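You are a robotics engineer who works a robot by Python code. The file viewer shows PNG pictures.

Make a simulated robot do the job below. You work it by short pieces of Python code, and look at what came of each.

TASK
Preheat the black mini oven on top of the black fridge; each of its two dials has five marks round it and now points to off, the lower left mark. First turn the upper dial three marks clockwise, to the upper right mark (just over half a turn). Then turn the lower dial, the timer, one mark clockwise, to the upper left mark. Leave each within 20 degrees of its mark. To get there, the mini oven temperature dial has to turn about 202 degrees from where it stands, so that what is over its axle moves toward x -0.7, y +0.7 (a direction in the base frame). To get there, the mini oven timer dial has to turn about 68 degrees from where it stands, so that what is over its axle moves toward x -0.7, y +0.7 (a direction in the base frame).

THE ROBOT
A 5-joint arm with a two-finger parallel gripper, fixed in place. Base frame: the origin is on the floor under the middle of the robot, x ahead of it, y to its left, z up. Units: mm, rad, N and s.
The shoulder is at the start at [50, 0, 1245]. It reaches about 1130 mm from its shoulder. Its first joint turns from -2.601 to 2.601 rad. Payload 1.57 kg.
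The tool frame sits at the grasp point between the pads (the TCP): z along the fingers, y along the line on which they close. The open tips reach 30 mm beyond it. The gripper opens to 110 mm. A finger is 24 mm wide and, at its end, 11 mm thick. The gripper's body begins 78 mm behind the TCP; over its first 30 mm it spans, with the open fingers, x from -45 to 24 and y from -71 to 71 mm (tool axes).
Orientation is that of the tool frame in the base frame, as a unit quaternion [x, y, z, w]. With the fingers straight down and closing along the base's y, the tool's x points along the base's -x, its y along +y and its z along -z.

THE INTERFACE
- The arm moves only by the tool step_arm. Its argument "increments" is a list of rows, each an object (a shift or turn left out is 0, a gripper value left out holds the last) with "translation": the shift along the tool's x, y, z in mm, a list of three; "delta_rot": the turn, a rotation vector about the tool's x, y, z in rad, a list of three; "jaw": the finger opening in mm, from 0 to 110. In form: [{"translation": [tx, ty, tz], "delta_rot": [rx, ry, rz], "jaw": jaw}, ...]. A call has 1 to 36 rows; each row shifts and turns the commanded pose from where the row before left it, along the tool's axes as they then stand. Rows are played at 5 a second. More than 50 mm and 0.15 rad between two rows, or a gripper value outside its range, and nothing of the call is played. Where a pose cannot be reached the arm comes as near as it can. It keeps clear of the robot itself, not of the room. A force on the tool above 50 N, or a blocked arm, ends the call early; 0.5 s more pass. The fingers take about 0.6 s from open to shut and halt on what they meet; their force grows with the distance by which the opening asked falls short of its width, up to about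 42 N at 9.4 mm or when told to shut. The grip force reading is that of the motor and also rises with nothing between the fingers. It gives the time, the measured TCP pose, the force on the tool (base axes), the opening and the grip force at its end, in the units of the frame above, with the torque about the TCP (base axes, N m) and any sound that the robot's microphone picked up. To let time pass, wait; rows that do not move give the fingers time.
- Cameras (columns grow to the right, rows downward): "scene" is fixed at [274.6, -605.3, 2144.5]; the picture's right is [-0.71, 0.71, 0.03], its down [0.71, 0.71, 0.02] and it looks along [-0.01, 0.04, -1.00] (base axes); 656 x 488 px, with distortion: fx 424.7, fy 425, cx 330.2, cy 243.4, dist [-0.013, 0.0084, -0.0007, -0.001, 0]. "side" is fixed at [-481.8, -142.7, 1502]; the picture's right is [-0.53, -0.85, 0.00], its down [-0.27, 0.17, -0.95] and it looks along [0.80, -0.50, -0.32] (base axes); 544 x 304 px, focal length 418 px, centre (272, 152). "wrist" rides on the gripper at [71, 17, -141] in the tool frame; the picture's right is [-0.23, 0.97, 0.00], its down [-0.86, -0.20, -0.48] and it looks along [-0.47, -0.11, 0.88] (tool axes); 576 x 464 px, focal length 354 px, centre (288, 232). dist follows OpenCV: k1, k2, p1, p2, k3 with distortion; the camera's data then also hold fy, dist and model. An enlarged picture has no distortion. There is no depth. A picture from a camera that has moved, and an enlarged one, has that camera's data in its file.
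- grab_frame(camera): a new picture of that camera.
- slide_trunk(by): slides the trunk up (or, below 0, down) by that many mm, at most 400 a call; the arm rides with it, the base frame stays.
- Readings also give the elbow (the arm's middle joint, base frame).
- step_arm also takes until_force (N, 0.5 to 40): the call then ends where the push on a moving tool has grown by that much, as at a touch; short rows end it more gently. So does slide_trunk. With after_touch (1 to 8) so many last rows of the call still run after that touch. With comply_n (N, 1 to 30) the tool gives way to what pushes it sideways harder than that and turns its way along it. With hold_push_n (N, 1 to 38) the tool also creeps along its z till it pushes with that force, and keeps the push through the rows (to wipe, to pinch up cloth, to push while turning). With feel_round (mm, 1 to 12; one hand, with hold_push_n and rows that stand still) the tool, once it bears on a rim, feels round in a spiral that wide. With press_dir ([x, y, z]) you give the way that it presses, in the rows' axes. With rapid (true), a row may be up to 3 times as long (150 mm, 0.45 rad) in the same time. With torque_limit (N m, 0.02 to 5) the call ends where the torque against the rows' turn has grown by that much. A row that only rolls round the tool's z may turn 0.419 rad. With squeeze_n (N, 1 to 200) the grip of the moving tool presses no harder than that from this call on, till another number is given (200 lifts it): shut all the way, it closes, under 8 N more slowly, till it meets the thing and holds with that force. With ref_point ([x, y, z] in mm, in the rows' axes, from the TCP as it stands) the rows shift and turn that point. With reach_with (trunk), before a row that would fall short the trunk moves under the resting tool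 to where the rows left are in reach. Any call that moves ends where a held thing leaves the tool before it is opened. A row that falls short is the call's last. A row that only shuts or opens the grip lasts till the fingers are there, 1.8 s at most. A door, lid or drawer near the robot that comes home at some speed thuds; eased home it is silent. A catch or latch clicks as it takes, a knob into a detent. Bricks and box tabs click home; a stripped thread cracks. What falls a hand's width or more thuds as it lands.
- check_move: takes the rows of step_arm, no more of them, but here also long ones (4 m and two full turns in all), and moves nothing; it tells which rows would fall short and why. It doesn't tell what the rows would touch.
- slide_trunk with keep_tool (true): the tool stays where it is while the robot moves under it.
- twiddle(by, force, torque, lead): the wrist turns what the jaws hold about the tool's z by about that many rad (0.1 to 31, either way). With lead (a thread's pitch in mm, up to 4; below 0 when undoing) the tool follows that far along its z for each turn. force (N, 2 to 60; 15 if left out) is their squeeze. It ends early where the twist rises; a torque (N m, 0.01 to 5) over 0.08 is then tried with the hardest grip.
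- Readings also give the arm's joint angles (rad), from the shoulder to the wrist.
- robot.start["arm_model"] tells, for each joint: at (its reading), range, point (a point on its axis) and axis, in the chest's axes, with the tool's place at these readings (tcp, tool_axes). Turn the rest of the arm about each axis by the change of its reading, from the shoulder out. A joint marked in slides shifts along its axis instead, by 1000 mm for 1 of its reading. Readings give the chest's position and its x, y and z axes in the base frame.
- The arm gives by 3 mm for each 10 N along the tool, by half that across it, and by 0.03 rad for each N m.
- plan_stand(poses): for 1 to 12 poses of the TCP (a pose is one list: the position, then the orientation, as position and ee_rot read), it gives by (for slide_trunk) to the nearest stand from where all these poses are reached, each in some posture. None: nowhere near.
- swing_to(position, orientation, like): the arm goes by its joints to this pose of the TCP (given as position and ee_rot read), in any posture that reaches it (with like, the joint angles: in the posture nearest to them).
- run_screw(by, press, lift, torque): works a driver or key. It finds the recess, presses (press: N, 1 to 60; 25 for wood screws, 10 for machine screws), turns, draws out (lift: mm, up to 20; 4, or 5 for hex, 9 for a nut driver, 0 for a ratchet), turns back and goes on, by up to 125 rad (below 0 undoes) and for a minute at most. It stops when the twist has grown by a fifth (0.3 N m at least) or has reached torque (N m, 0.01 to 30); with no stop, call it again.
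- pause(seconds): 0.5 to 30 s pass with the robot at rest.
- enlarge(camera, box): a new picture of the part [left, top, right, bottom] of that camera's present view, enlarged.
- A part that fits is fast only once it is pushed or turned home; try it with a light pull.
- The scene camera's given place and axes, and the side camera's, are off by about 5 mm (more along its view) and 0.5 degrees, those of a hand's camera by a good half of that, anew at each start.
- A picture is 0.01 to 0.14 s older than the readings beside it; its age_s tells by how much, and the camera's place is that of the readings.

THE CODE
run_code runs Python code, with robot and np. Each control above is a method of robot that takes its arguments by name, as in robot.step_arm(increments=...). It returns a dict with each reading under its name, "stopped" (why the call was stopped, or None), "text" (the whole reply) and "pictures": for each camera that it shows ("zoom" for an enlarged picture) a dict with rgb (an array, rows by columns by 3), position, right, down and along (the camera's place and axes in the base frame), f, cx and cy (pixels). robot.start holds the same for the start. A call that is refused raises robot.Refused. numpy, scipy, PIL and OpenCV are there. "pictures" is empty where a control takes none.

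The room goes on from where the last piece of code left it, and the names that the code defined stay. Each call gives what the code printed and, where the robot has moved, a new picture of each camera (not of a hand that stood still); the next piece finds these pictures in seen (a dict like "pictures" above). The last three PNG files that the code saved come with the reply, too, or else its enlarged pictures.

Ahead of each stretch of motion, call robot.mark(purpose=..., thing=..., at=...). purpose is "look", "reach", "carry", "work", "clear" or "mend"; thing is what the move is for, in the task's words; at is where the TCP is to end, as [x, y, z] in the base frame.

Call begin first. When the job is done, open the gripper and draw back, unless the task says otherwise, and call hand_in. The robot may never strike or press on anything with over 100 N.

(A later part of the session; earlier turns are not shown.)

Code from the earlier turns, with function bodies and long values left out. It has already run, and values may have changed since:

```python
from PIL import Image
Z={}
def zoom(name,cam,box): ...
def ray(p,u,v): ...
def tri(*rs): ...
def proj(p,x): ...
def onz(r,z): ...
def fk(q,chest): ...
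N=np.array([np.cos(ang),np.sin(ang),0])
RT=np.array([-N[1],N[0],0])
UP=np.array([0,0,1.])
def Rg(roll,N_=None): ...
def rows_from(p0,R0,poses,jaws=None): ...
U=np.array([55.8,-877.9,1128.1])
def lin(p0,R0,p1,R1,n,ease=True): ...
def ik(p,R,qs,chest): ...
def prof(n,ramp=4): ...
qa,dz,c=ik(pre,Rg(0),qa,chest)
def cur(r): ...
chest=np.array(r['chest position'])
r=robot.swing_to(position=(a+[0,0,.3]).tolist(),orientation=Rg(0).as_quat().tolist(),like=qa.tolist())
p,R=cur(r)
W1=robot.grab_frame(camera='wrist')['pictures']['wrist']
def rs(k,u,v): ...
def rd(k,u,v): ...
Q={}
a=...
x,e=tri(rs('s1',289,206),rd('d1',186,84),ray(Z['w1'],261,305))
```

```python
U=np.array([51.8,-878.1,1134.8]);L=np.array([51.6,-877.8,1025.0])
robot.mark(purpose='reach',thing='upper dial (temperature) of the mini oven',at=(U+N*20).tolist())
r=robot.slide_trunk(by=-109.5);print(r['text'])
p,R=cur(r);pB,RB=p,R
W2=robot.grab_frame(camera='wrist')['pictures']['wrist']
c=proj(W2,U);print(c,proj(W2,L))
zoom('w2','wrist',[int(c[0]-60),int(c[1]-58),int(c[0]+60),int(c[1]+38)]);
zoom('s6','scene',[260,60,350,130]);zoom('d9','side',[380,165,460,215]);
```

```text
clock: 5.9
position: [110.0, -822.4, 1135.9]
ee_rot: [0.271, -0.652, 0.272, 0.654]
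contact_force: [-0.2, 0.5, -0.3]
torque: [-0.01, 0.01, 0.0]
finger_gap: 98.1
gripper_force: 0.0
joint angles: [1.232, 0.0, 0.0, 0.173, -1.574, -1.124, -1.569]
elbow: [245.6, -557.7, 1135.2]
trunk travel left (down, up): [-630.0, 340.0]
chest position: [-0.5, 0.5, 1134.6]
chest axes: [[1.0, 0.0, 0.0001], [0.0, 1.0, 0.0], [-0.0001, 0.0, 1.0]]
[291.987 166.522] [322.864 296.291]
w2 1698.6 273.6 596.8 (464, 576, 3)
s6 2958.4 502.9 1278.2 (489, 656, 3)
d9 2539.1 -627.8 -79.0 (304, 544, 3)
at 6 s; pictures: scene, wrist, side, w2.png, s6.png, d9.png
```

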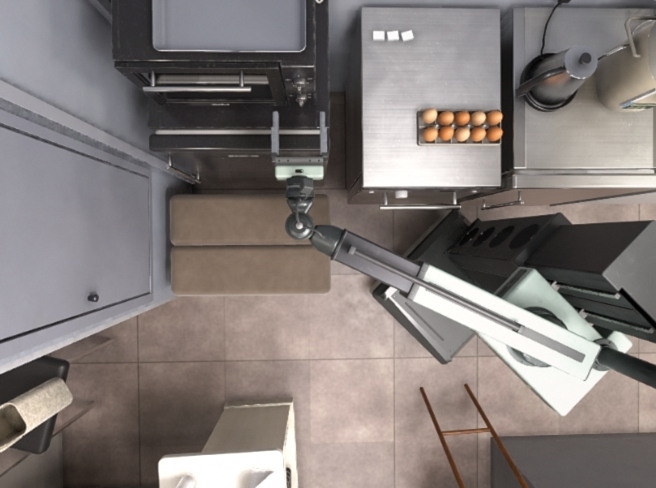

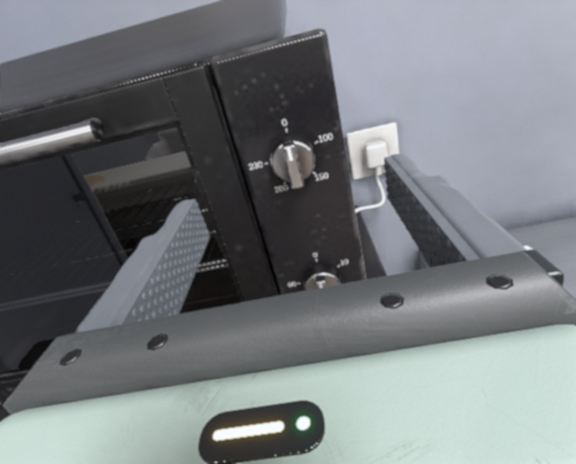

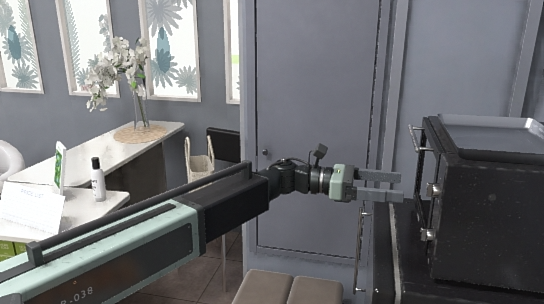

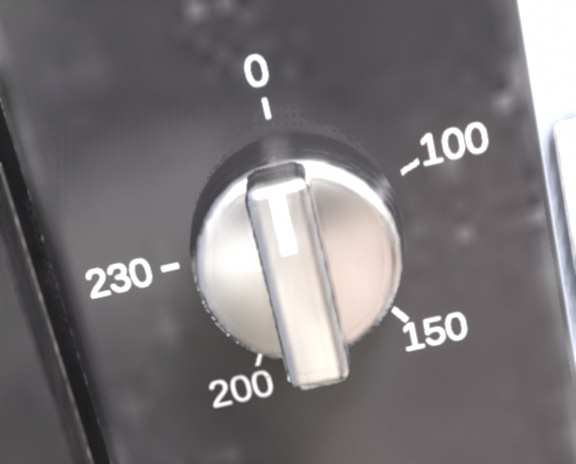

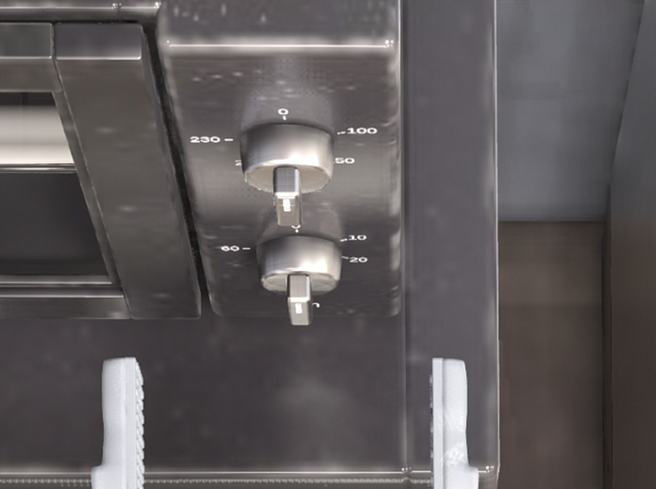

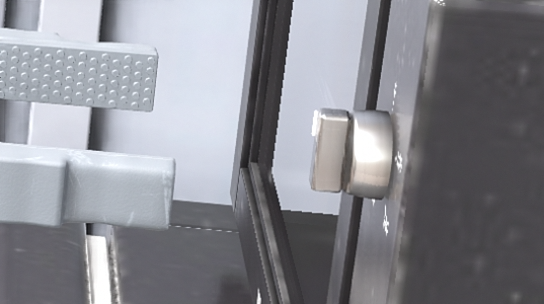

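```python
for t in ([12,-49,30],[-12,-49,30],[12,49,30],[12,60,30],[-12,60,30]):
    x=p+R.apply(t);print(t,proj(Z['s6'],x),proj(Z['d9'],x))
def onplane(r_,x0,n=None):
    n=N if n is None else n;o,d=r_;return o+d*((x0-o)@n)/(d@n)
def loc(x,c): return np.array([(x-c)@RT,(x-c)@UP,(x-c)@N])
# wrist-wrist triangulation
for n,a,b in [('tick0',(243,195),(266,108)),('tick100',(372,240),(410,167)),('tick230',(149,315),(170,267)),('ptr top',(262,316),(277,197))]:
    x,e=tri(ray(Z['w1'],*a),ray(Z['w2'],*b));print(n,loc(x,U),e)
for n,b in [('bar top',(277,186)),('bar bot',(319,384)),('ptr top',(277,197)),('ptr bot',(289,254)),('L',(268,290)),('R',(330,277))]:
    print(n,loc(onplane(ray(Z['w2'],*b),U),U))
print('tcp',loc(p,U),'axis at dial',loc(p+R.apply([0,0,80]),U),(R*Rg(0).inv()).as_rotvec())
for n,b in [('bar front top',(316,111)),('bar front bot',(310,189)),('bar base top',(349,113)),('bar base bot',(342,192)),('body base',(393,150)),('body face',(353,150))]:
    print(n,loc(onplane(rd('d9',*b),U+RT*(17 if 'body' in n else 4),RT),U))
zoom('w3','wrist',[150,130,450,290]);zoom('w4','wrist',[275,235,375,305]);
```

```text
[12, -49, 30] [140.54  326.665] [169.498  42.291]
[-12, -49, 30] [146.666 347.743] [163.424 100.476]
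[12, 49, 30] [434.263 328.996] [188.267 143.286]
[12, 60, 30] [467.104 329.257] [190.618 155.936]
[-12, 60, 30] [465.493 350.194] [183.661 219.813]
tick0 [  0.961  17.657 -27.877] [0.6, 0.6]
tick100 [ 19.778   4.514 -27.594] [0.6, 0.6]
tick230 [-18.8    -2.288 -28.122] [0.6, 0.6]
ptr top [ 0.85  10.714 -4.624] [0.6, 0.6]
bar top [ 0.891 13.36   0.   ]
bar bot [  0.34  -15.175   0.   ]
ptr top [ 0.561 11.929 -0.   ]
ptr bot [0.39  4.001 0.   ]
L [-3.516 -0.257  0.   ]
R [ 5.105 -0.388 -0.   ]
tcp [-2.049  1.1   80.533] axis at dial [-1.983  1.352  0.533] [-0.002  0.002 -0.001]
bar front top [ 4.    16.509  2.701]
bar front bot [  4.    -13.787   1.317]
bar base top [ 4.    16.776 -8.422]
bar base bot [  4.    -13.858  -9.626]
body base [ 17.      9.33  -22.272]
body face [17.     8.052 -9.13 ]
w3 679.4 265.0 274.2 (464, 576, 3)
w4 2038.3 74.9 13.1 (464, 576, 3)
at 6 s; pictures: w3.png, w4.png
```

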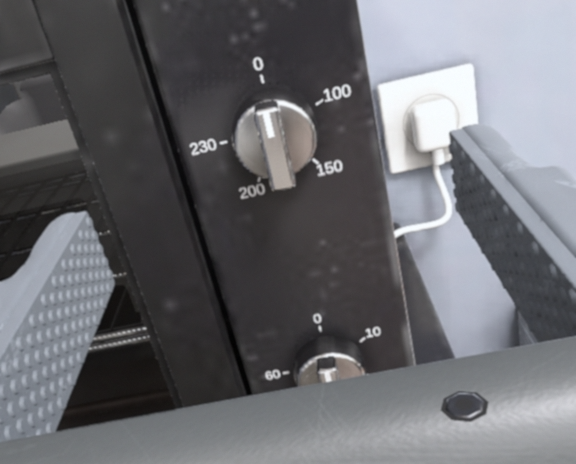

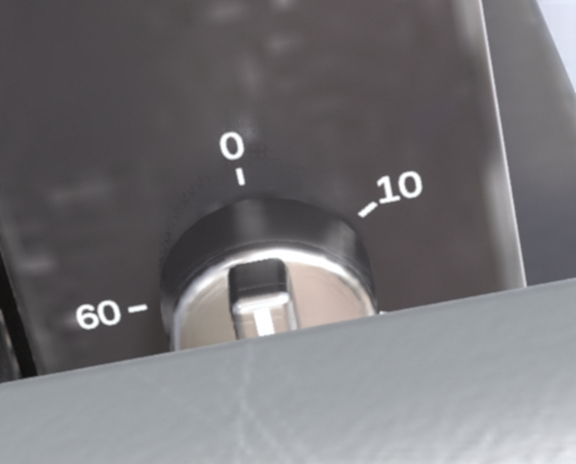

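```python
def steps(tr=(0,0,0),roll=0,n=6,ramp=2,jaws=None):
    s=np.diff(np.r_[0,prof(n,ramp)]);rows=[]
    for i,d in enumerate(s):
        row={'translation':(np.array(tr,float)*d).tolist(),'delta_rot':[0,0,float(roll*d)]}
        if jaws is not None and jaws[i] is not None: row['jaw']=float(jaws[i])
        rows.append(row)
    return rows
for dx in (-2,-1.5,-1,-.5,0,.5,1,1.5,2):
    rows=steps((0,.5,60.5),n=7)+steps(roll=3.534,n=16,ramp=3)
    rows[0]['translation'][0]+=dx
    print(dx,robot.check_move(increments=rows)['text'][:130])
```

```text
-2 every row is in reach
-1.5 every row is in reach
-1 every row is in reach
-0.5 every row is in reach
0 every row is in reach
0.5 every row is in reach
1 every row is in reach
1.5 every row is in reach
2 every row is in reach
at 6 s; pictures: scene, wrist, side
```

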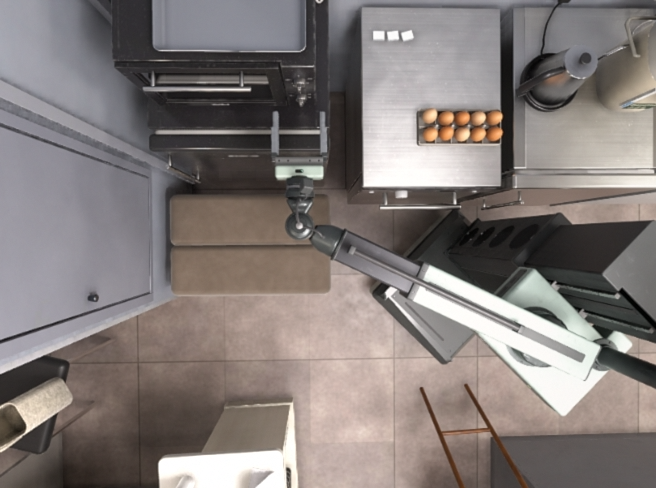

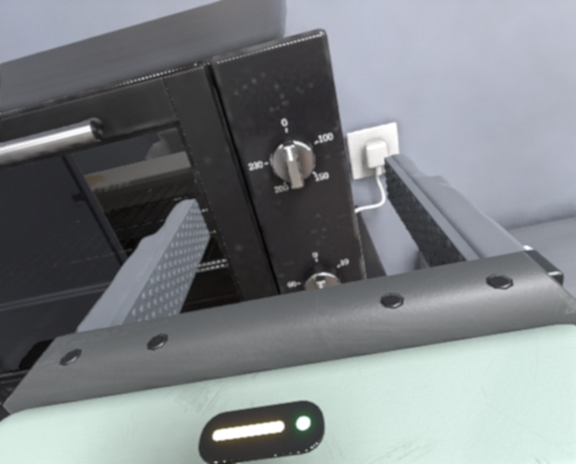

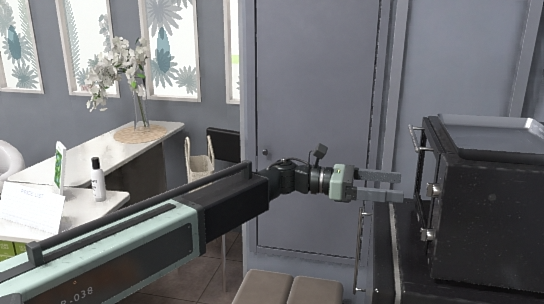

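```python
robot.mark(purpose='reach',thing='upper dial (temperature) of the mini oven',at=(U+N*21).tolist())
r=robot.step_arm(increments=steps((0,.5,60),n=8,ramp=3,jaws=[80,60,42,26,26,26,26,26]));print(r['text'])
p,R=cur(r);print(loc(p,U),(R*Rg(0).inv()).as_rotvec())
zoom('w5','wrist',[230,145,350,241]);zoom('s7','scene',[275,70,325,108]);zoom('d10','side',[410,174,460,204]);
```

```text
clock: 7.8
position: [69.3, -863.2, 1134.4]
ee_rot: [-0.271, 0.653, -0.27, -0.653]
contact_force: [-0.1, 1.0, 0.8]
torque: [0.0, -0.01, -0.01]
finger_gap: 26.1
gripper_force: 0.0
joint angles: [1.309, 0.0, 0.0, 0.201, -1.573, -1.049, -1.569]
elbow: [210.9, -598.9, 1134.9]
joints allow a turn about the tool's z of: [4.538, -1.396]
trunk travel left (down, up): [-630.0, 340.0]
chest position: [-0.5, 0.4, 1134.6]
chest axes: [[1.0, 0.0, 0.0001], [0.0, 1.0, 0.0001], [-0.0001, -0.0001, 1.0]]
[-1.918 -0.4   22.904] [ 0.001  0.001 -0.003]
w5 1698.6 278.4 419.2 (464, 576, 3)
s7 5455.2 715.4 2227.6 (489, 656, 3)
d10 4231.8 -1379.7 -222.9 (304, 544, 3)
at 8 s; pictures: scene, wrist, side, w5.png, s7.png, d10.png
```

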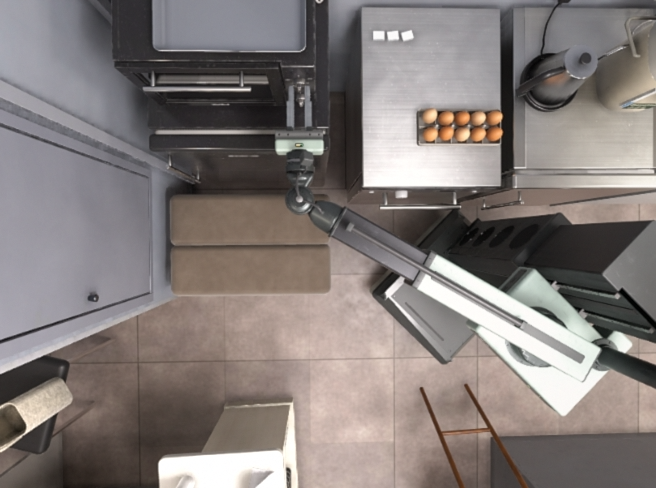

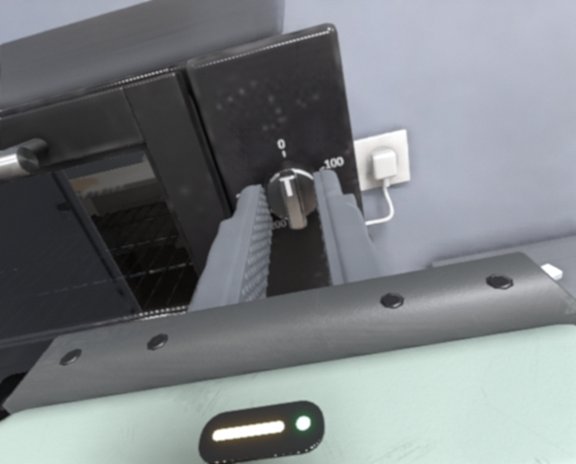

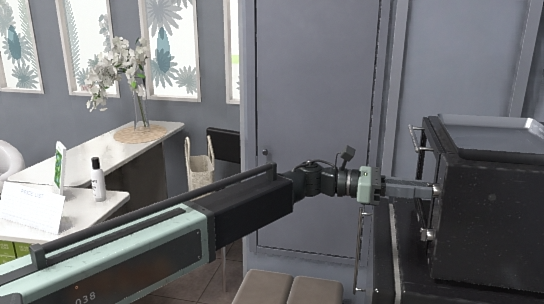

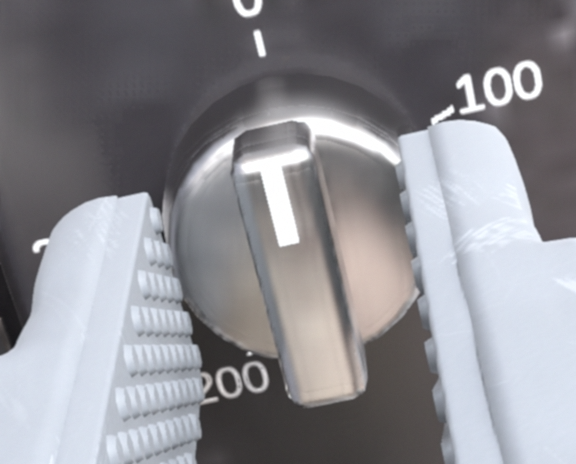

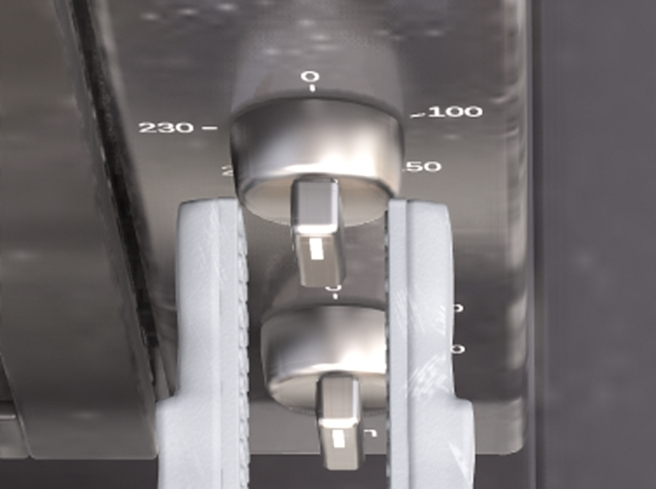

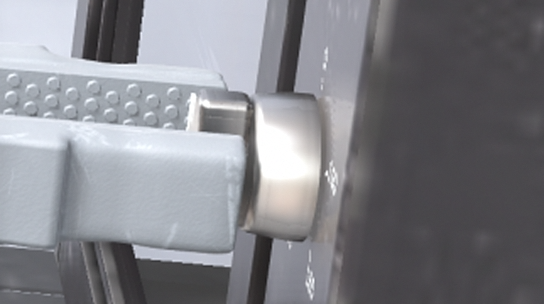

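```python
r=robot.step_arm(increments=[{'translation':[.5,0,1.3]},{'jaw':0}],squeeze_n=28);print(r['text'])
p,R=cur(r)
if r['stopped'] is None and 3.5<r['finger_gap']<11 and np.linalg.norm(r['contact_force'])<15:
    robot.mark(purpose='work',thing='upper dial (temperature) of the mini oven',at=p.tolist())
    r=robot.step_arm(increments=steps(roll=np.radians(202.5),n=20,ramp=3),torque_limit=1.0);print(r['text'])
    p,R=cur(r);print(loc(p,U),np.degrees((Rg(np.pi).inv()*R).as_rotvec()))
zoom('w6','wrist',[215,130,365,250]);zoom('s8','scene',[275,70,325,108]);zoom('d11','side',[410,174,460,204]);
```

```text
clock: 9.6
position: [67.9, -864.6, 1136.2]
ee_rot: [0.271, -0.653, 0.271, 0.653]
contact_force: [-1.8, 1.6, -0.1]
torque: [-0.02, 0.06, -0.01]
finger_gap: 9.0
gripper_force: 25.0
joint angles: [1.311, 0.0, 0.0, 0.201, -1.573, -1.045, -1.569]
elbow: [211.1, -598.2, 1133.7]
joints allow a turn about the tool's z of: [4.538, -1.396]
trunk travel left (down, up): [-630.0, 340.0]
chest position: [-0.6, 0.6, 1134.6]
chest axes: [[1.0, 0.0, 0.0002], [0.0, 1.0, -0.0001], [-0.0002, 0.0001, 1.0]]
clock: 14.0
position: [67.8, -864.5, 1136.7]
ee_rot: [0.693, 0.134, -0.588, 0.395]
contact_force: [-3.9, 2.4, 0.2]
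torque: [-0.03, 0.02, -0.22]
finger_gap: 9.0
gripper_force: 25.9
joint angles: [1.311, 0.0, 0.0, 0.201, -1.574, -1.047, 1.972]
elbow: [210.7, -599.1, 1134.3]
joints allow a turn about the tool's z of: [1.047, -4.887]
trunk travel left (down, up): [-630.0, 340.0]
chest position: [-0.9, 0.6, 1134.6]
chest axes: [[1.0, 0.0, 0.0005], [0.0, 1.0, -0.0001], [-0.0005, 0.0001, 1.0]]
heard: click, click
[-1.77   1.9   20.924] [ 0.318 -0.274 22.947]
w6 1358.9 280.3 393.3 (464, 576, 3)
s8 5455.2 715.4 2227.6 (489, 656, 3)
d11 4231.8 -1379.7 -222.9 (304, 544, 3)
at 14 s; pictures: scene, wrist, side, w6.png, s8.png, d11.png
```

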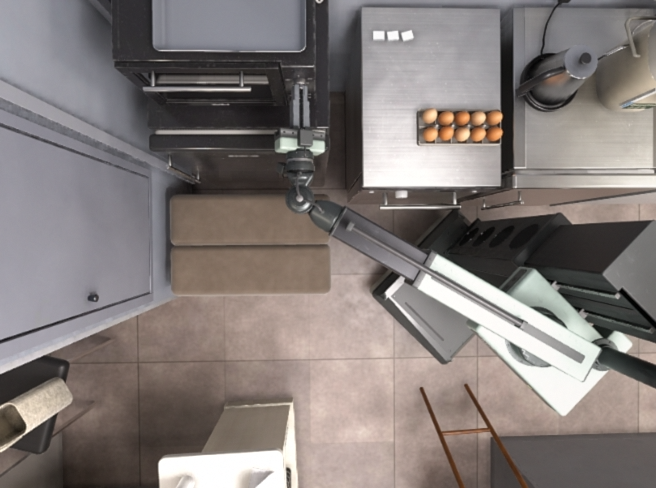

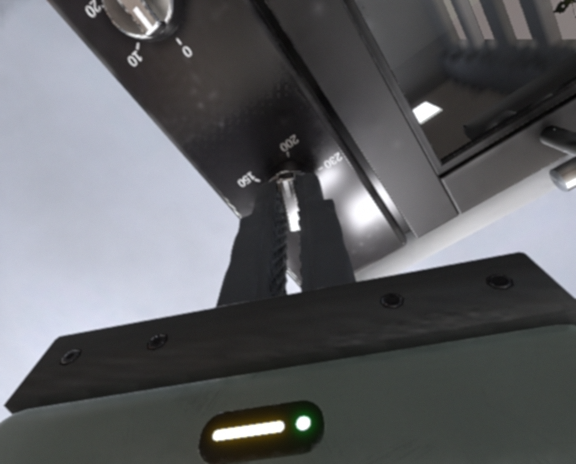

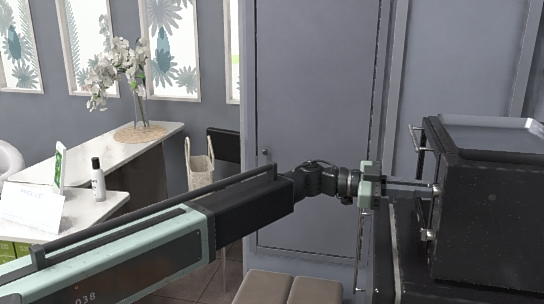

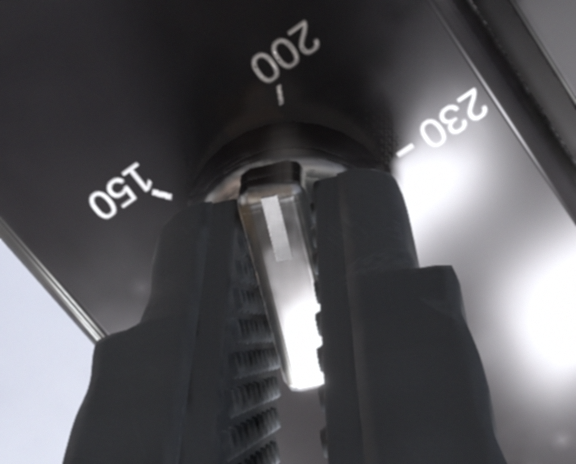

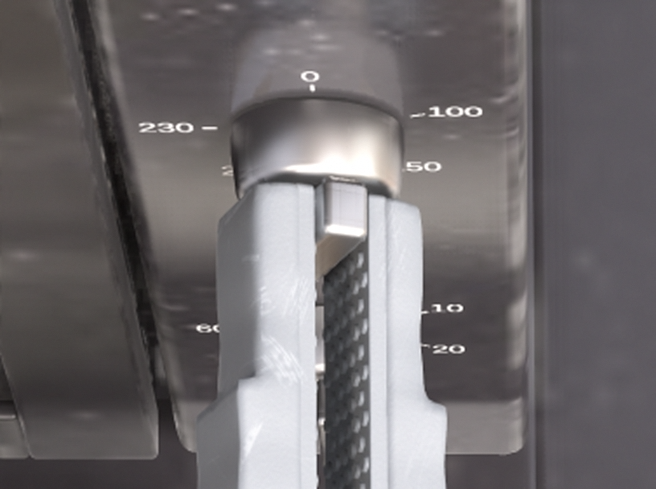

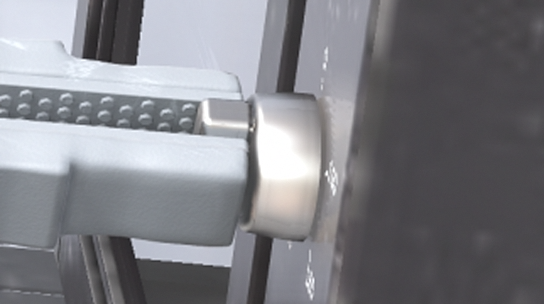

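```python
robot.mark(purpose='clear',thing='upper dial (temperature) of the mini oven',at=(U+N*52).tolist())
rows=[{'jaw':28}]+[{'translation':[0,0,d],'delta_rot':[0,0,-np.radians(a)]} for d,a in ((-5,0),(-9,3),(-9,7.5),(-6,8),(-2,4))]
print(robot.check_move(increments=rows)['text'])
r=robot.step_arm(increments=rows);print(r['text'])
p,R=cur(r);print(loc(p,U),np.degrees((Rg(np.pi).inv()*R).as_rotvec()))
zoom('w7','wrist',[215,115,365,235]);zoom('w7b','wrist',[170,0,320,120]);
if r['stopped'] is None and loc(p,U)[2]>46:
    robot.mark(purpose='reach',thing='lower dial (timer) of the mini oven',at=(L+N*21).tolist())
    r=robot.slide_trunk(by=-109.6);print(r['text'])
    p,R=cur(r);print(loc(p,L),np.degrees((Rg(np.pi).inv()*R).as_rotvec()))
zoom('w8','wrist',[215,115,365,235]);zoom('s9','scene',[270,72,330,122]);zoom('d12','side',[395,218,455,252]);
```

```text
every row is in reach
clock: 16.2
position: [91.1, -842.1, 1135.0]
ee_rot: [-0.651, -0.273, 0.654, -0.271]
contact_force: [-0.1, 0.2, -0.4]
torque: [0.01, -0.01, 0.01]
finger_gap: 27.8
gripper_force: 0.0
joint angles: [1.271, 0.0, 0.0, 0.185, -1.574, -1.082, 1.567]
elbow: [227.4, -575.3, 1134.9]
joints allow a turn about the tool's z of: [1.396, -4.538]
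trunk travel left (down, up): [-630.0, 340.0]
chest position: [-0.4, 0.5, 1134.6]
chest axes: [[1.0, 0.0, 0.0], [0.0, 1.0, 0.0], [0.0, 0.0, 1.0]]
heard: click
[-2.519  0.2   53.237] [-0.058 -0.162 -0.243]
w7 1358.9 280.3 450.9 (464, 576, 3)
w7b 1358.9 453.1 890.9 (464, 576, 3)
clock: 17.8
position: [90.6, -842.6, 1025.4]
ee_rot: [-0.651, -0.272, 0.655, -0.272]
contact_force: [0.0, -0.6, 0.2]
torque: [0.02, 0.0, -0.03]
finger_gap: 27.8
gripper_force: 0.0
joint angles: [1.271, 0.0, 0.0, 0.185, -1.576, -1.082, 1.573]
elbow: [229.3, -575.3, 1024.3]
trunk travel left (down, up): [-520.0, 450.0]
chest position: [0.4, 0.3, 1024.4]
chest axes: [[1.0, 0.0, 0.0], [0.0, 1.0, 0.0001], [0.0, -0.0001, 1.0]]
[-2.87   0.4   52.458] [-0.027 -0.299 -0.125]
w8 1358.9 280.3 450.9 (464, 576, 3)
s9 4137.8 621.8 1670.6 (489, 656, 3)
d12 3734.0 -1096.0 -590.1 (304, 544, 3)
at 18 s; pictures: scene, wrist, side, w8.png, s9.png, d12.png
```

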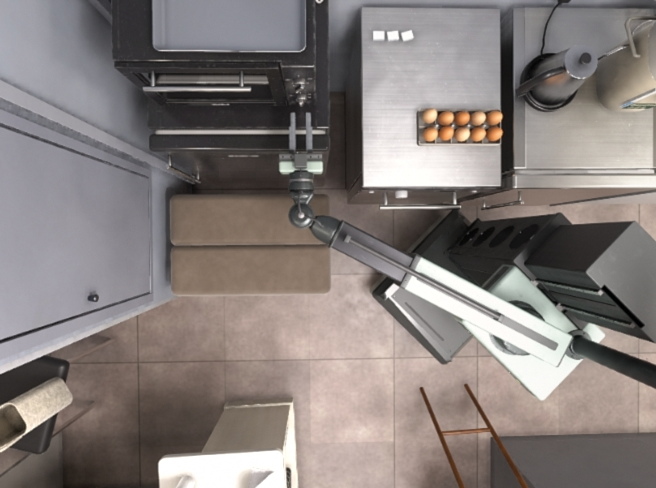

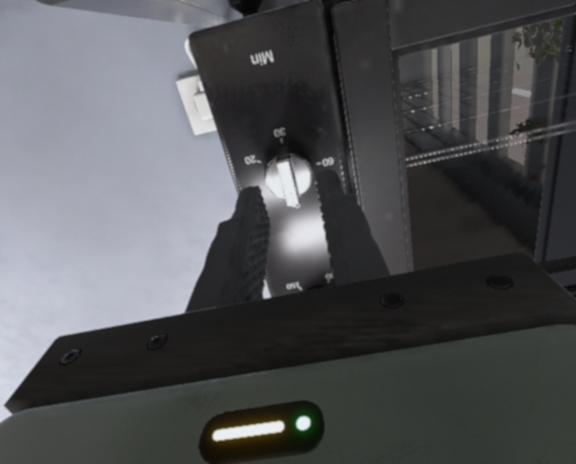

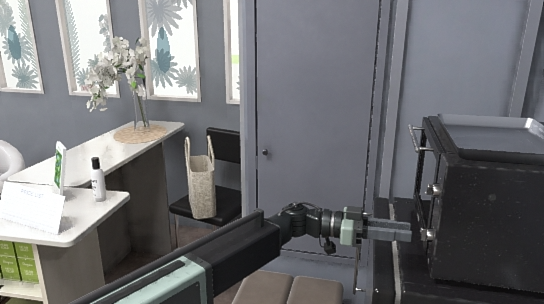

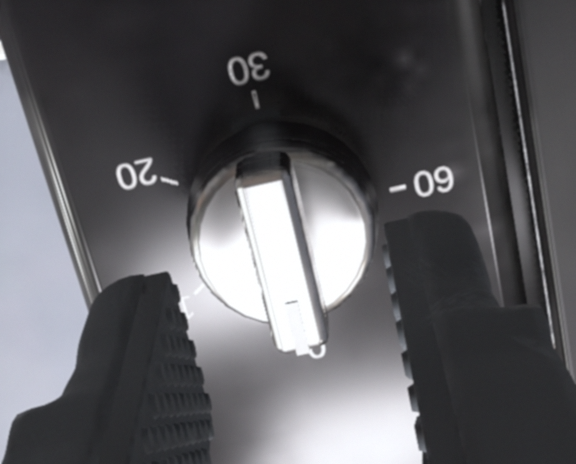

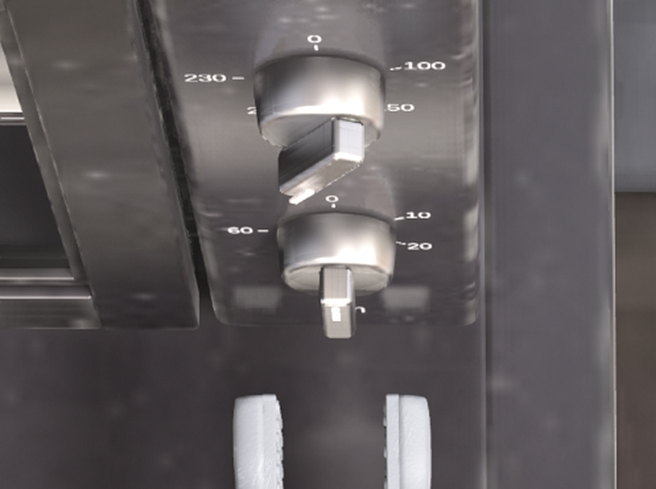

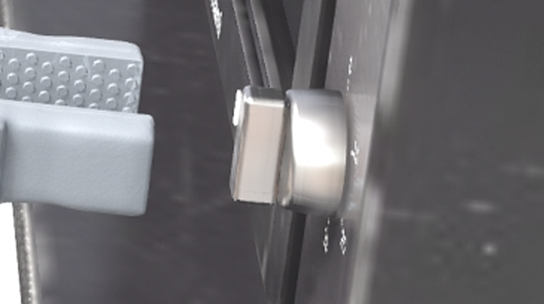

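```python
def fitc(pts):
    pts=np.array(pts);A=np.c_[2*pts,np.ones(len(pts))];s=np.linalg.lstsq(A,(pts**2).sum(1),rcond=None)[0];return s[:2]
for k,pts in (('w4',[(240,177),(368,209),(138,309)]),('w8',[(199,289),(170,181),(255,99),(398,188)])):
    xy=[loc(onplane(ray(Z[k],*a),L-N*24),L)[:2] for a in pts];c=fitc(xy)
    print(k,c,[round(float(np.degrees(np.arctan2(*(x-c)))%360),1) for x in xy],[round(float(np.linalg.norm(x-c)),1) for x in xy])
print(loc(onplane(ray(Z['w8'],262,178),L),L),loc(onplane(ray(Z['w8'],303,349),L),L))
a=onplane(rd('d12',141,58),L-RT*14,RT);b=onplane(rd('d12',154,118),L+RT*24,RT);c=onplane(rd('d12',145,214),L+RT*24,RT)
print(loc(a,L),loc(b,L),loc(c,L),loc(onplane(rd('d12',283,92),L+RT*4,RT),L),loc(onplane(rd('d12',274,205),L+RT*4,RT),L))
print(robot.check_move(increments=steps((0,-.5,31),n=5)+steps(roll=np.radians(68),n=8))['text'])
Image.fromarray(Z['w7']['rgb']).save('w7.png')
```

```text
w4 [ 0.609 -0.789] [359.3, 59.7, 269.8] [19.6, 19.6, 19.6]
w8 [-2.766  2.455] [60.0, 120.0, 179.9, 269.8] [19.6, 19.4, 19.6, 19.4]
[ -2.822 -11.631  -0.   ] [-2.691 16.381 -0.   ]
[-14.     14.187  24.828] [24.    17.387 25.142] [24.    -9.629 24.515] [ 4.    17.927 -7.495] [  4.    -14.145  -8.942]
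every row is in reach
at 18 s; pictures: scene, wrist, side, w7.png
```

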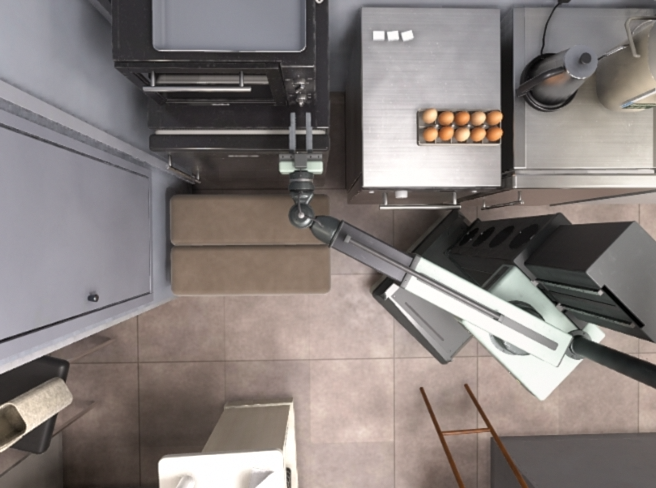

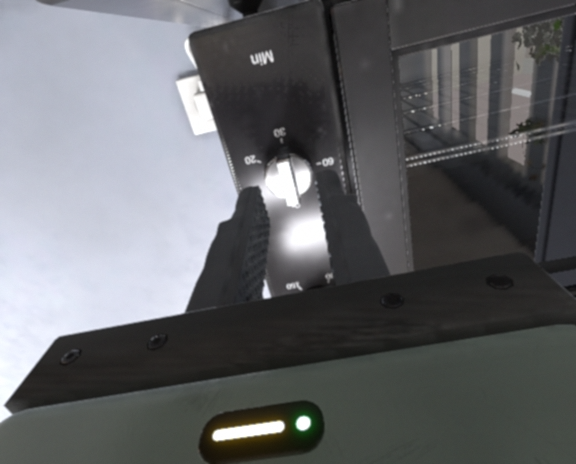

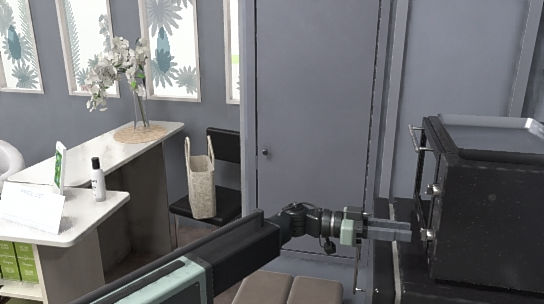

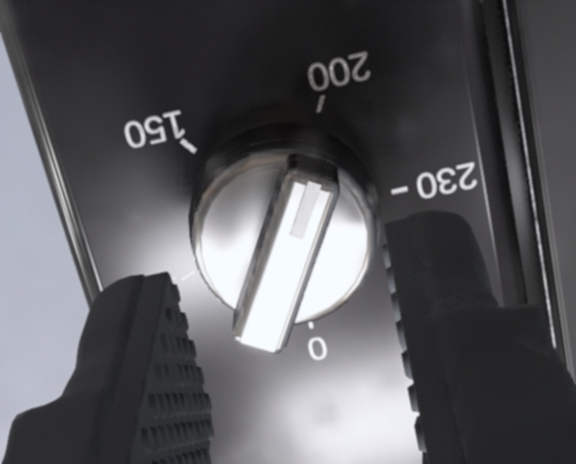

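```python
robot.mark(purpose='reach',thing='lower dial (timer) of the mini oven',at=(L+N*21).tolist())
r=robot.step_arm(increments=steps((0,-.5,31),n=5)+[{'jaw':0}],squeeze_n=28);print(r['text'])
p,R=cur(r)
if r['stopped'] is None and 3.5<r['finger_gap']<11 and np.linalg.norm(r['contact_force'])<15:
    robot.mark(purpose='work',thing='lower dial (timer) of the mini oven',at=p.tolist())
    r=robot.step_arm(increments=steps(roll=np.radians(68),n=8,ramp=2),torque_limit=1.0);print(r['text'])
    p,R=cur(r);print(loc(p,L),np.degrees((Rg(np.pi).inv()*R).as_rotvec()))
zoom('w9','wrist',[215,130,365,250]);zoom('s10','scene',[270,72,330,122]);zoom('d13','side',[395,218,455,252]);
```

```text
clock: 20.1
position: [67.2, -863.6, 1025.4]
ee_rot: [-0.652, -0.27, 0.655, -0.271]
contact_force: [-0.3, 1.1, 0.0]
torque: [0.0, 0.04, -0.06]
finger_gap: 8.9
gripper_force: 21.4
joint angles: [1.311, 0.0, 0.0, 0.199, -1.574, -1.045, 1.571]
elbow: [209.3, -600.0, 1024.0]
joints allow a turn about the tool's z of: [1.396, -4.538]
trunk travel left (down, up): [-520.0, 450.0]
chest position: [0.5, -0.1, 1024.8]
chest axes: [[1.0, 0.0, 0.0001], [0.0, 1.0, -0.0001], [-0.0001, 0.0001, 1.0]]
clock: 22.0
position: [66.7, -863.1, 1024.9]
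ee_rot: [0.693, -0.143, -0.39, 0.589]
contact_force: [-3.3, 2.7, 0.4]
torque: [0.0, -0.01, -0.24]
finger_gap: 9.0
gripper_force: 25.6
joint angles: [1.309, 0.0, 0.0, 0.199, -1.573, -1.049, 2.758]
elbow: [209.3, -600.0, 1024.0]
joints allow a turn about the tool's z of: [0.175, -5.76]
trunk travel left (down, up): [-520.0, 450.0]
chest position: [0.2, -0.2, 1024.8]
chest axes: [[1.0, 0.0, 0.0004], [0.0, 1.0, 0.0], [-0.0004, 0.0, 1.0]]
[-0.356 -0.1   21.071] [ 0.382 -0.135 68.149]
w9 1358.9 280.3 393.3 (464, 576, 3)
s10 4137.8 621.8 1670.6 (489, 656, 3)
d13 3734.0 -1096.0 -590.1 (304, 544, 3)
at 22 s; pictures: scene, wrist, side, w9.png, s10.png, d13.png
```

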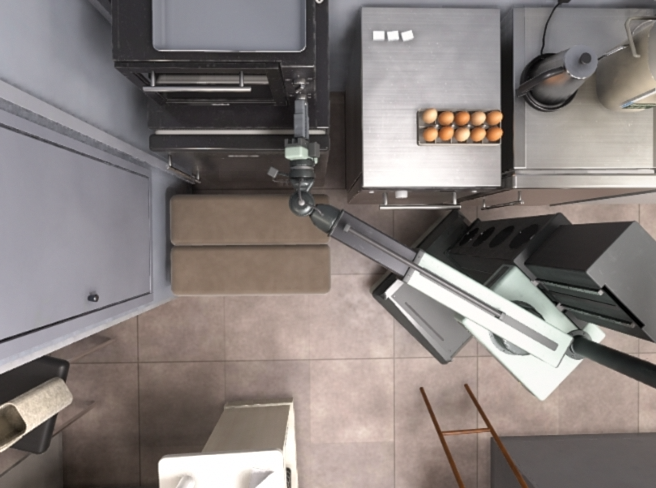

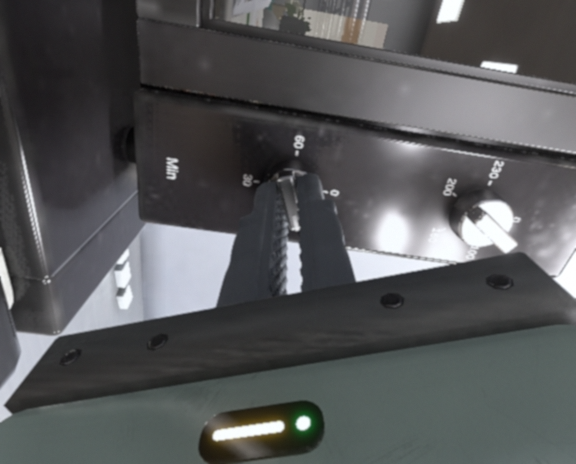

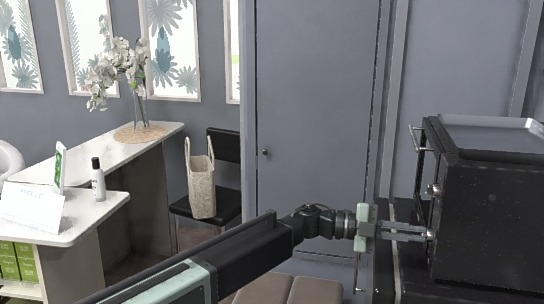

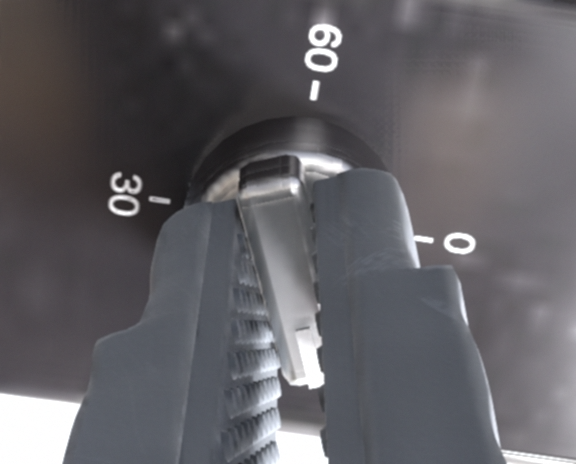

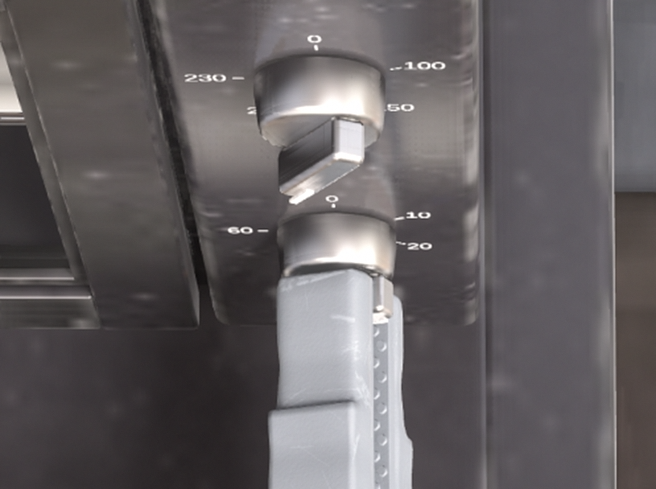

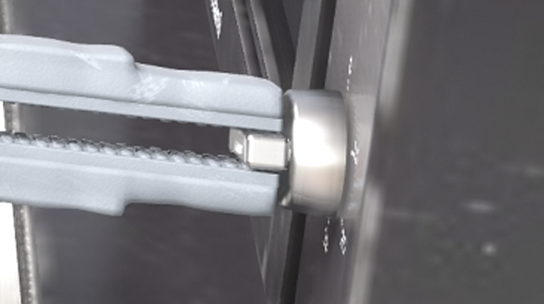

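```python
rows=[{'jaw':34}]+steps((0,0,-120),n=8,ramp=3,jaws=[45,60,70,70,70,70,70,70])
print(robot.check_move(increments=rows)['text'])
robot.mark(purpose='clear',thing='lower dial (timer) of the mini oven',at=(L+N*141).tolist())
r=robot.step_arm(increments=rows);print(r['text'])
p,R=cur(r);print(loc(p,L))
W3=robot.grab_frame(camera='wrist')['pictures']['wrist']
for k,x in (('wl',L),('wu',U)):
    c=proj(W3,x-N*12);zoom(k,'wrist',[int(c[0]-50),int(c[1]-40),int(c[0]+50),int(c[1]+40)])
zoom('s11','scene',[270,72,330,122]);
```

```text
every row is in reach
clock: 25.4
position: [153.4, -777.4, 1026.0]
ee_rot: [0.692, -0.14, -0.389, 0.592]
contact_force: [-0.2, -0.1, -0.3]
torque: [0.02, 0.0, -0.02]
finger_gap: 70.1
gripper_force: 0.1
joint angles: [1.152, 0.0, 0.0, 0.147, -1.573, -1.201, 2.759]
elbow: [278.7, -517.9, 1027.2]
joints allow a turn about the tool's z of: [0.175, -5.76]
trunk travel left (down, up): [-521.0, 449.0]
chest position: [0.6, -0.2, 1024.8]
chest axes: [[1.0, 0.0, 0.0], [0.0, 1.0, 0.0], [0.0, 0.0, 1.0]]
[ -1.489   1.    142.973]
wl 2038.3 299.5 761.9 (464, 576, 3)
wu 2038.3 -432.0 652.5 (464, 576, 3)
s11 4137.8 621.8 1670.6 (489, 656, 3)
at 25 s; pictures: scene, wrist, side, wl.png, wu.png, s11.png
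```

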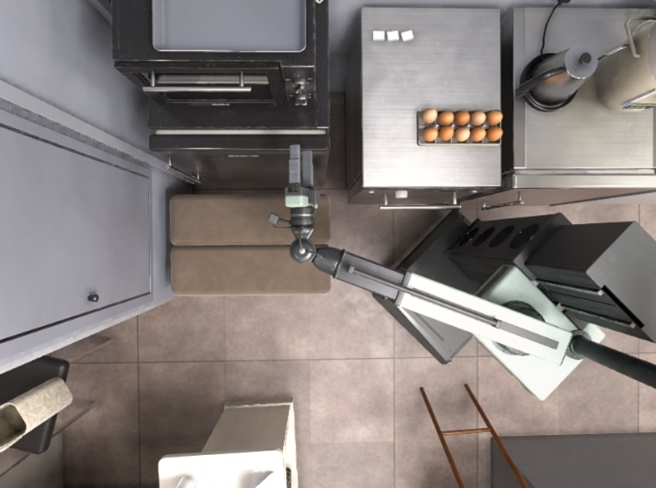

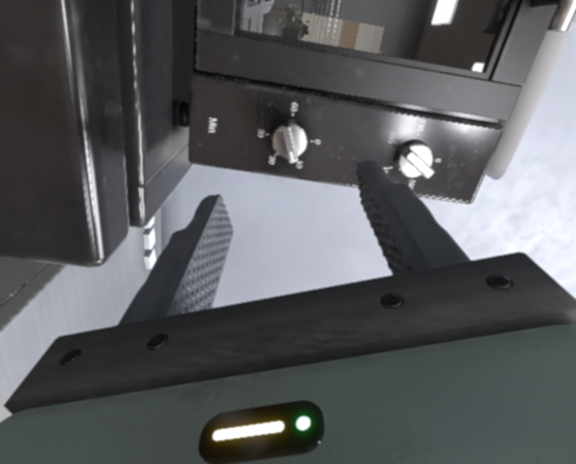

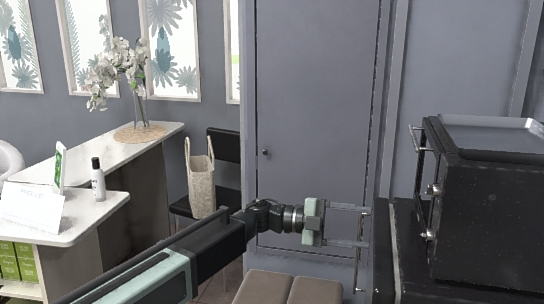

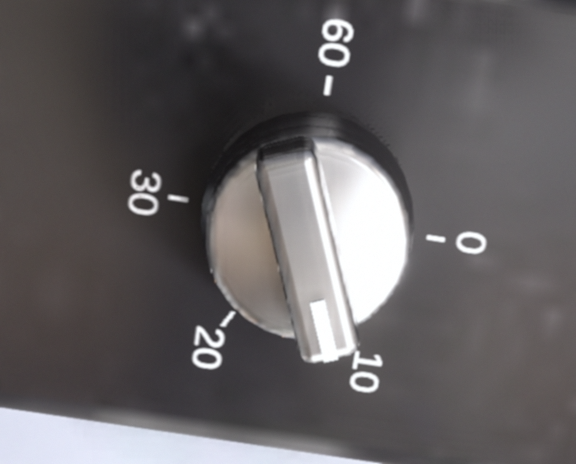

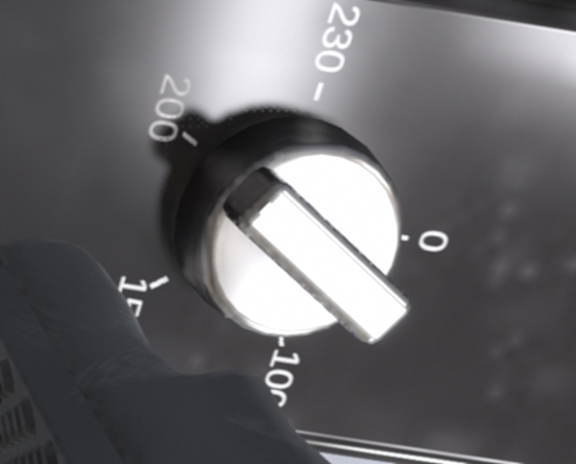

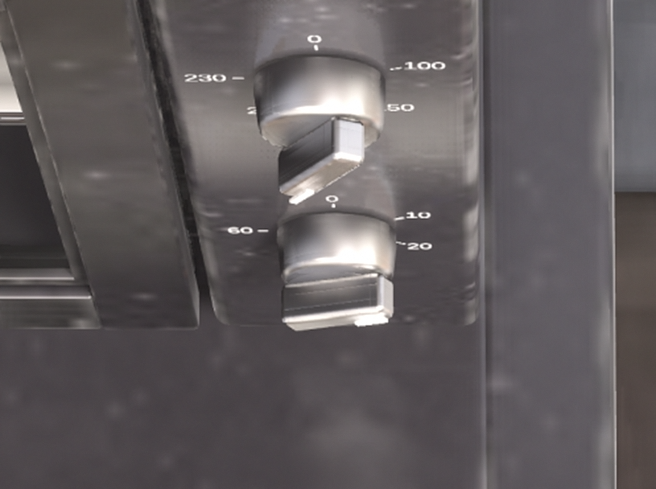

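```python
for k,c,tail,head in (('wl',L,(288,165),(328,360)),('wu',U,(390,323),(265,208))):
    d=loc(onplane(ray(Z[k],*head),c),c)-loc(onplane(ray(Z[k],*tail),c),c)
    print(k,np.degrees(np.arctan2(d[0],d[1]))%360)
```

```text
wl 69.55956295958
wu 210.28248047951934
at 25 s; pictures: none, as the robot has not moved
```

```python
import cv2
def rect(k,c,depth):
    g=np.linspace(-30,30,400);X,Y=np.meshgrid(g,-g)
    P3=c+N*depth+X[...,None]*RT+Y[...,None]*UP;z=Z[k];d=P3-z['position'];w=d@z['along']
    return cv2.remap(z['rgb'],(z['cx']+z['f']*(d@z['right'])/w).astype('f4'),(z['cy']+z['f']*(d@z['down'])/w).astype('f4'),cv2.INTER_LINEAR)
Image.fromarray(np.hstack([rect('w7',U,0),rect('wu',U,0),rect('wl',L,0)])).save('r.png')
Image.fromarray(np.hstack([rect('w7',U,-24),rect('wu',U,-24),rect('wl',L,-24)])).save('r2.png')
for k,c,tail,head in (('w7',U,(258,345),(314,181)),('wu',U,(371,343),(246,229)),('wu',U,(409,305),(284,188)),('wl',L,(304,358),(259,170))):
    d=loc(onplane(ray(Z[k],*head),c),c)-loc(onplane(ray(Z[k],*tail),c),c)
    print(k,np.degrees(np.arctan2(d[0],d[1]))%360)
```

```text
w7 210.6111551727889
wu 210.29543595818782
wu 210.48144791793493
wl 248.04417827217583
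at 25 s; pictures: r.png, r2.png
```

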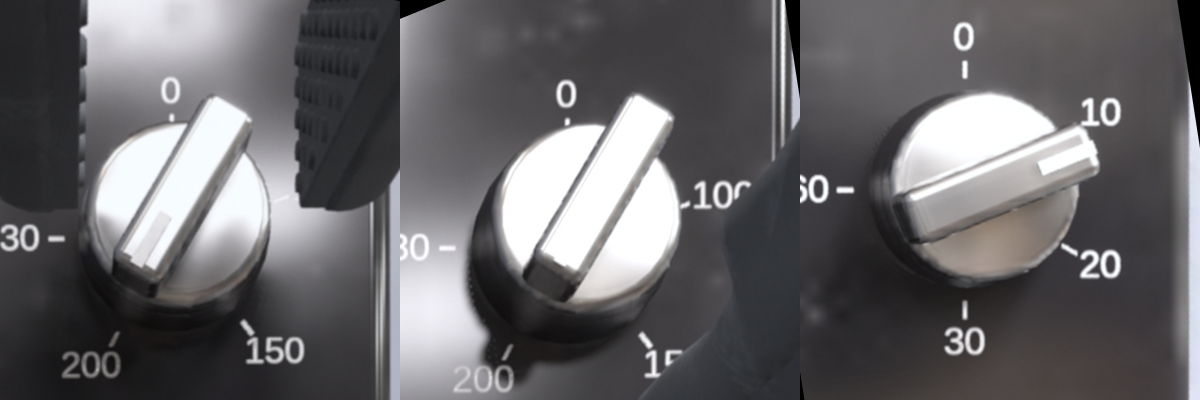

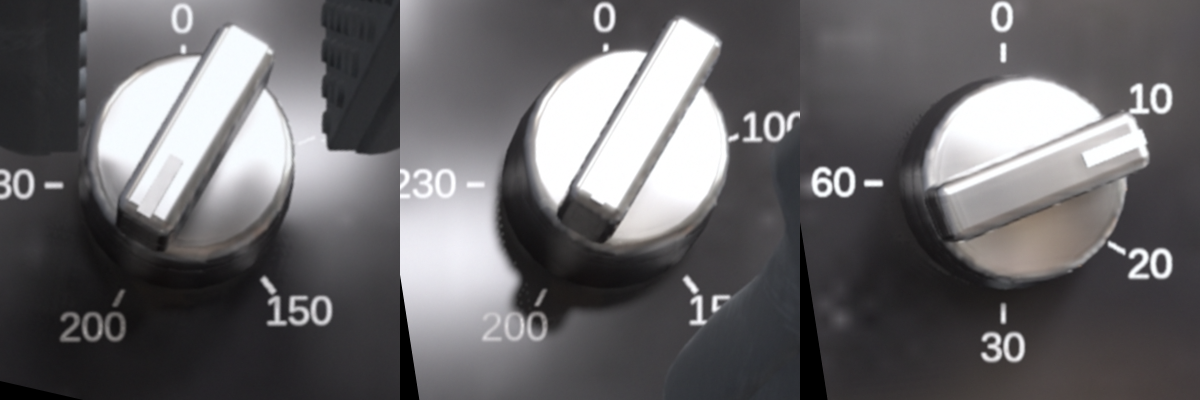

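Request:
hand_in()

```text
Handed in.
```

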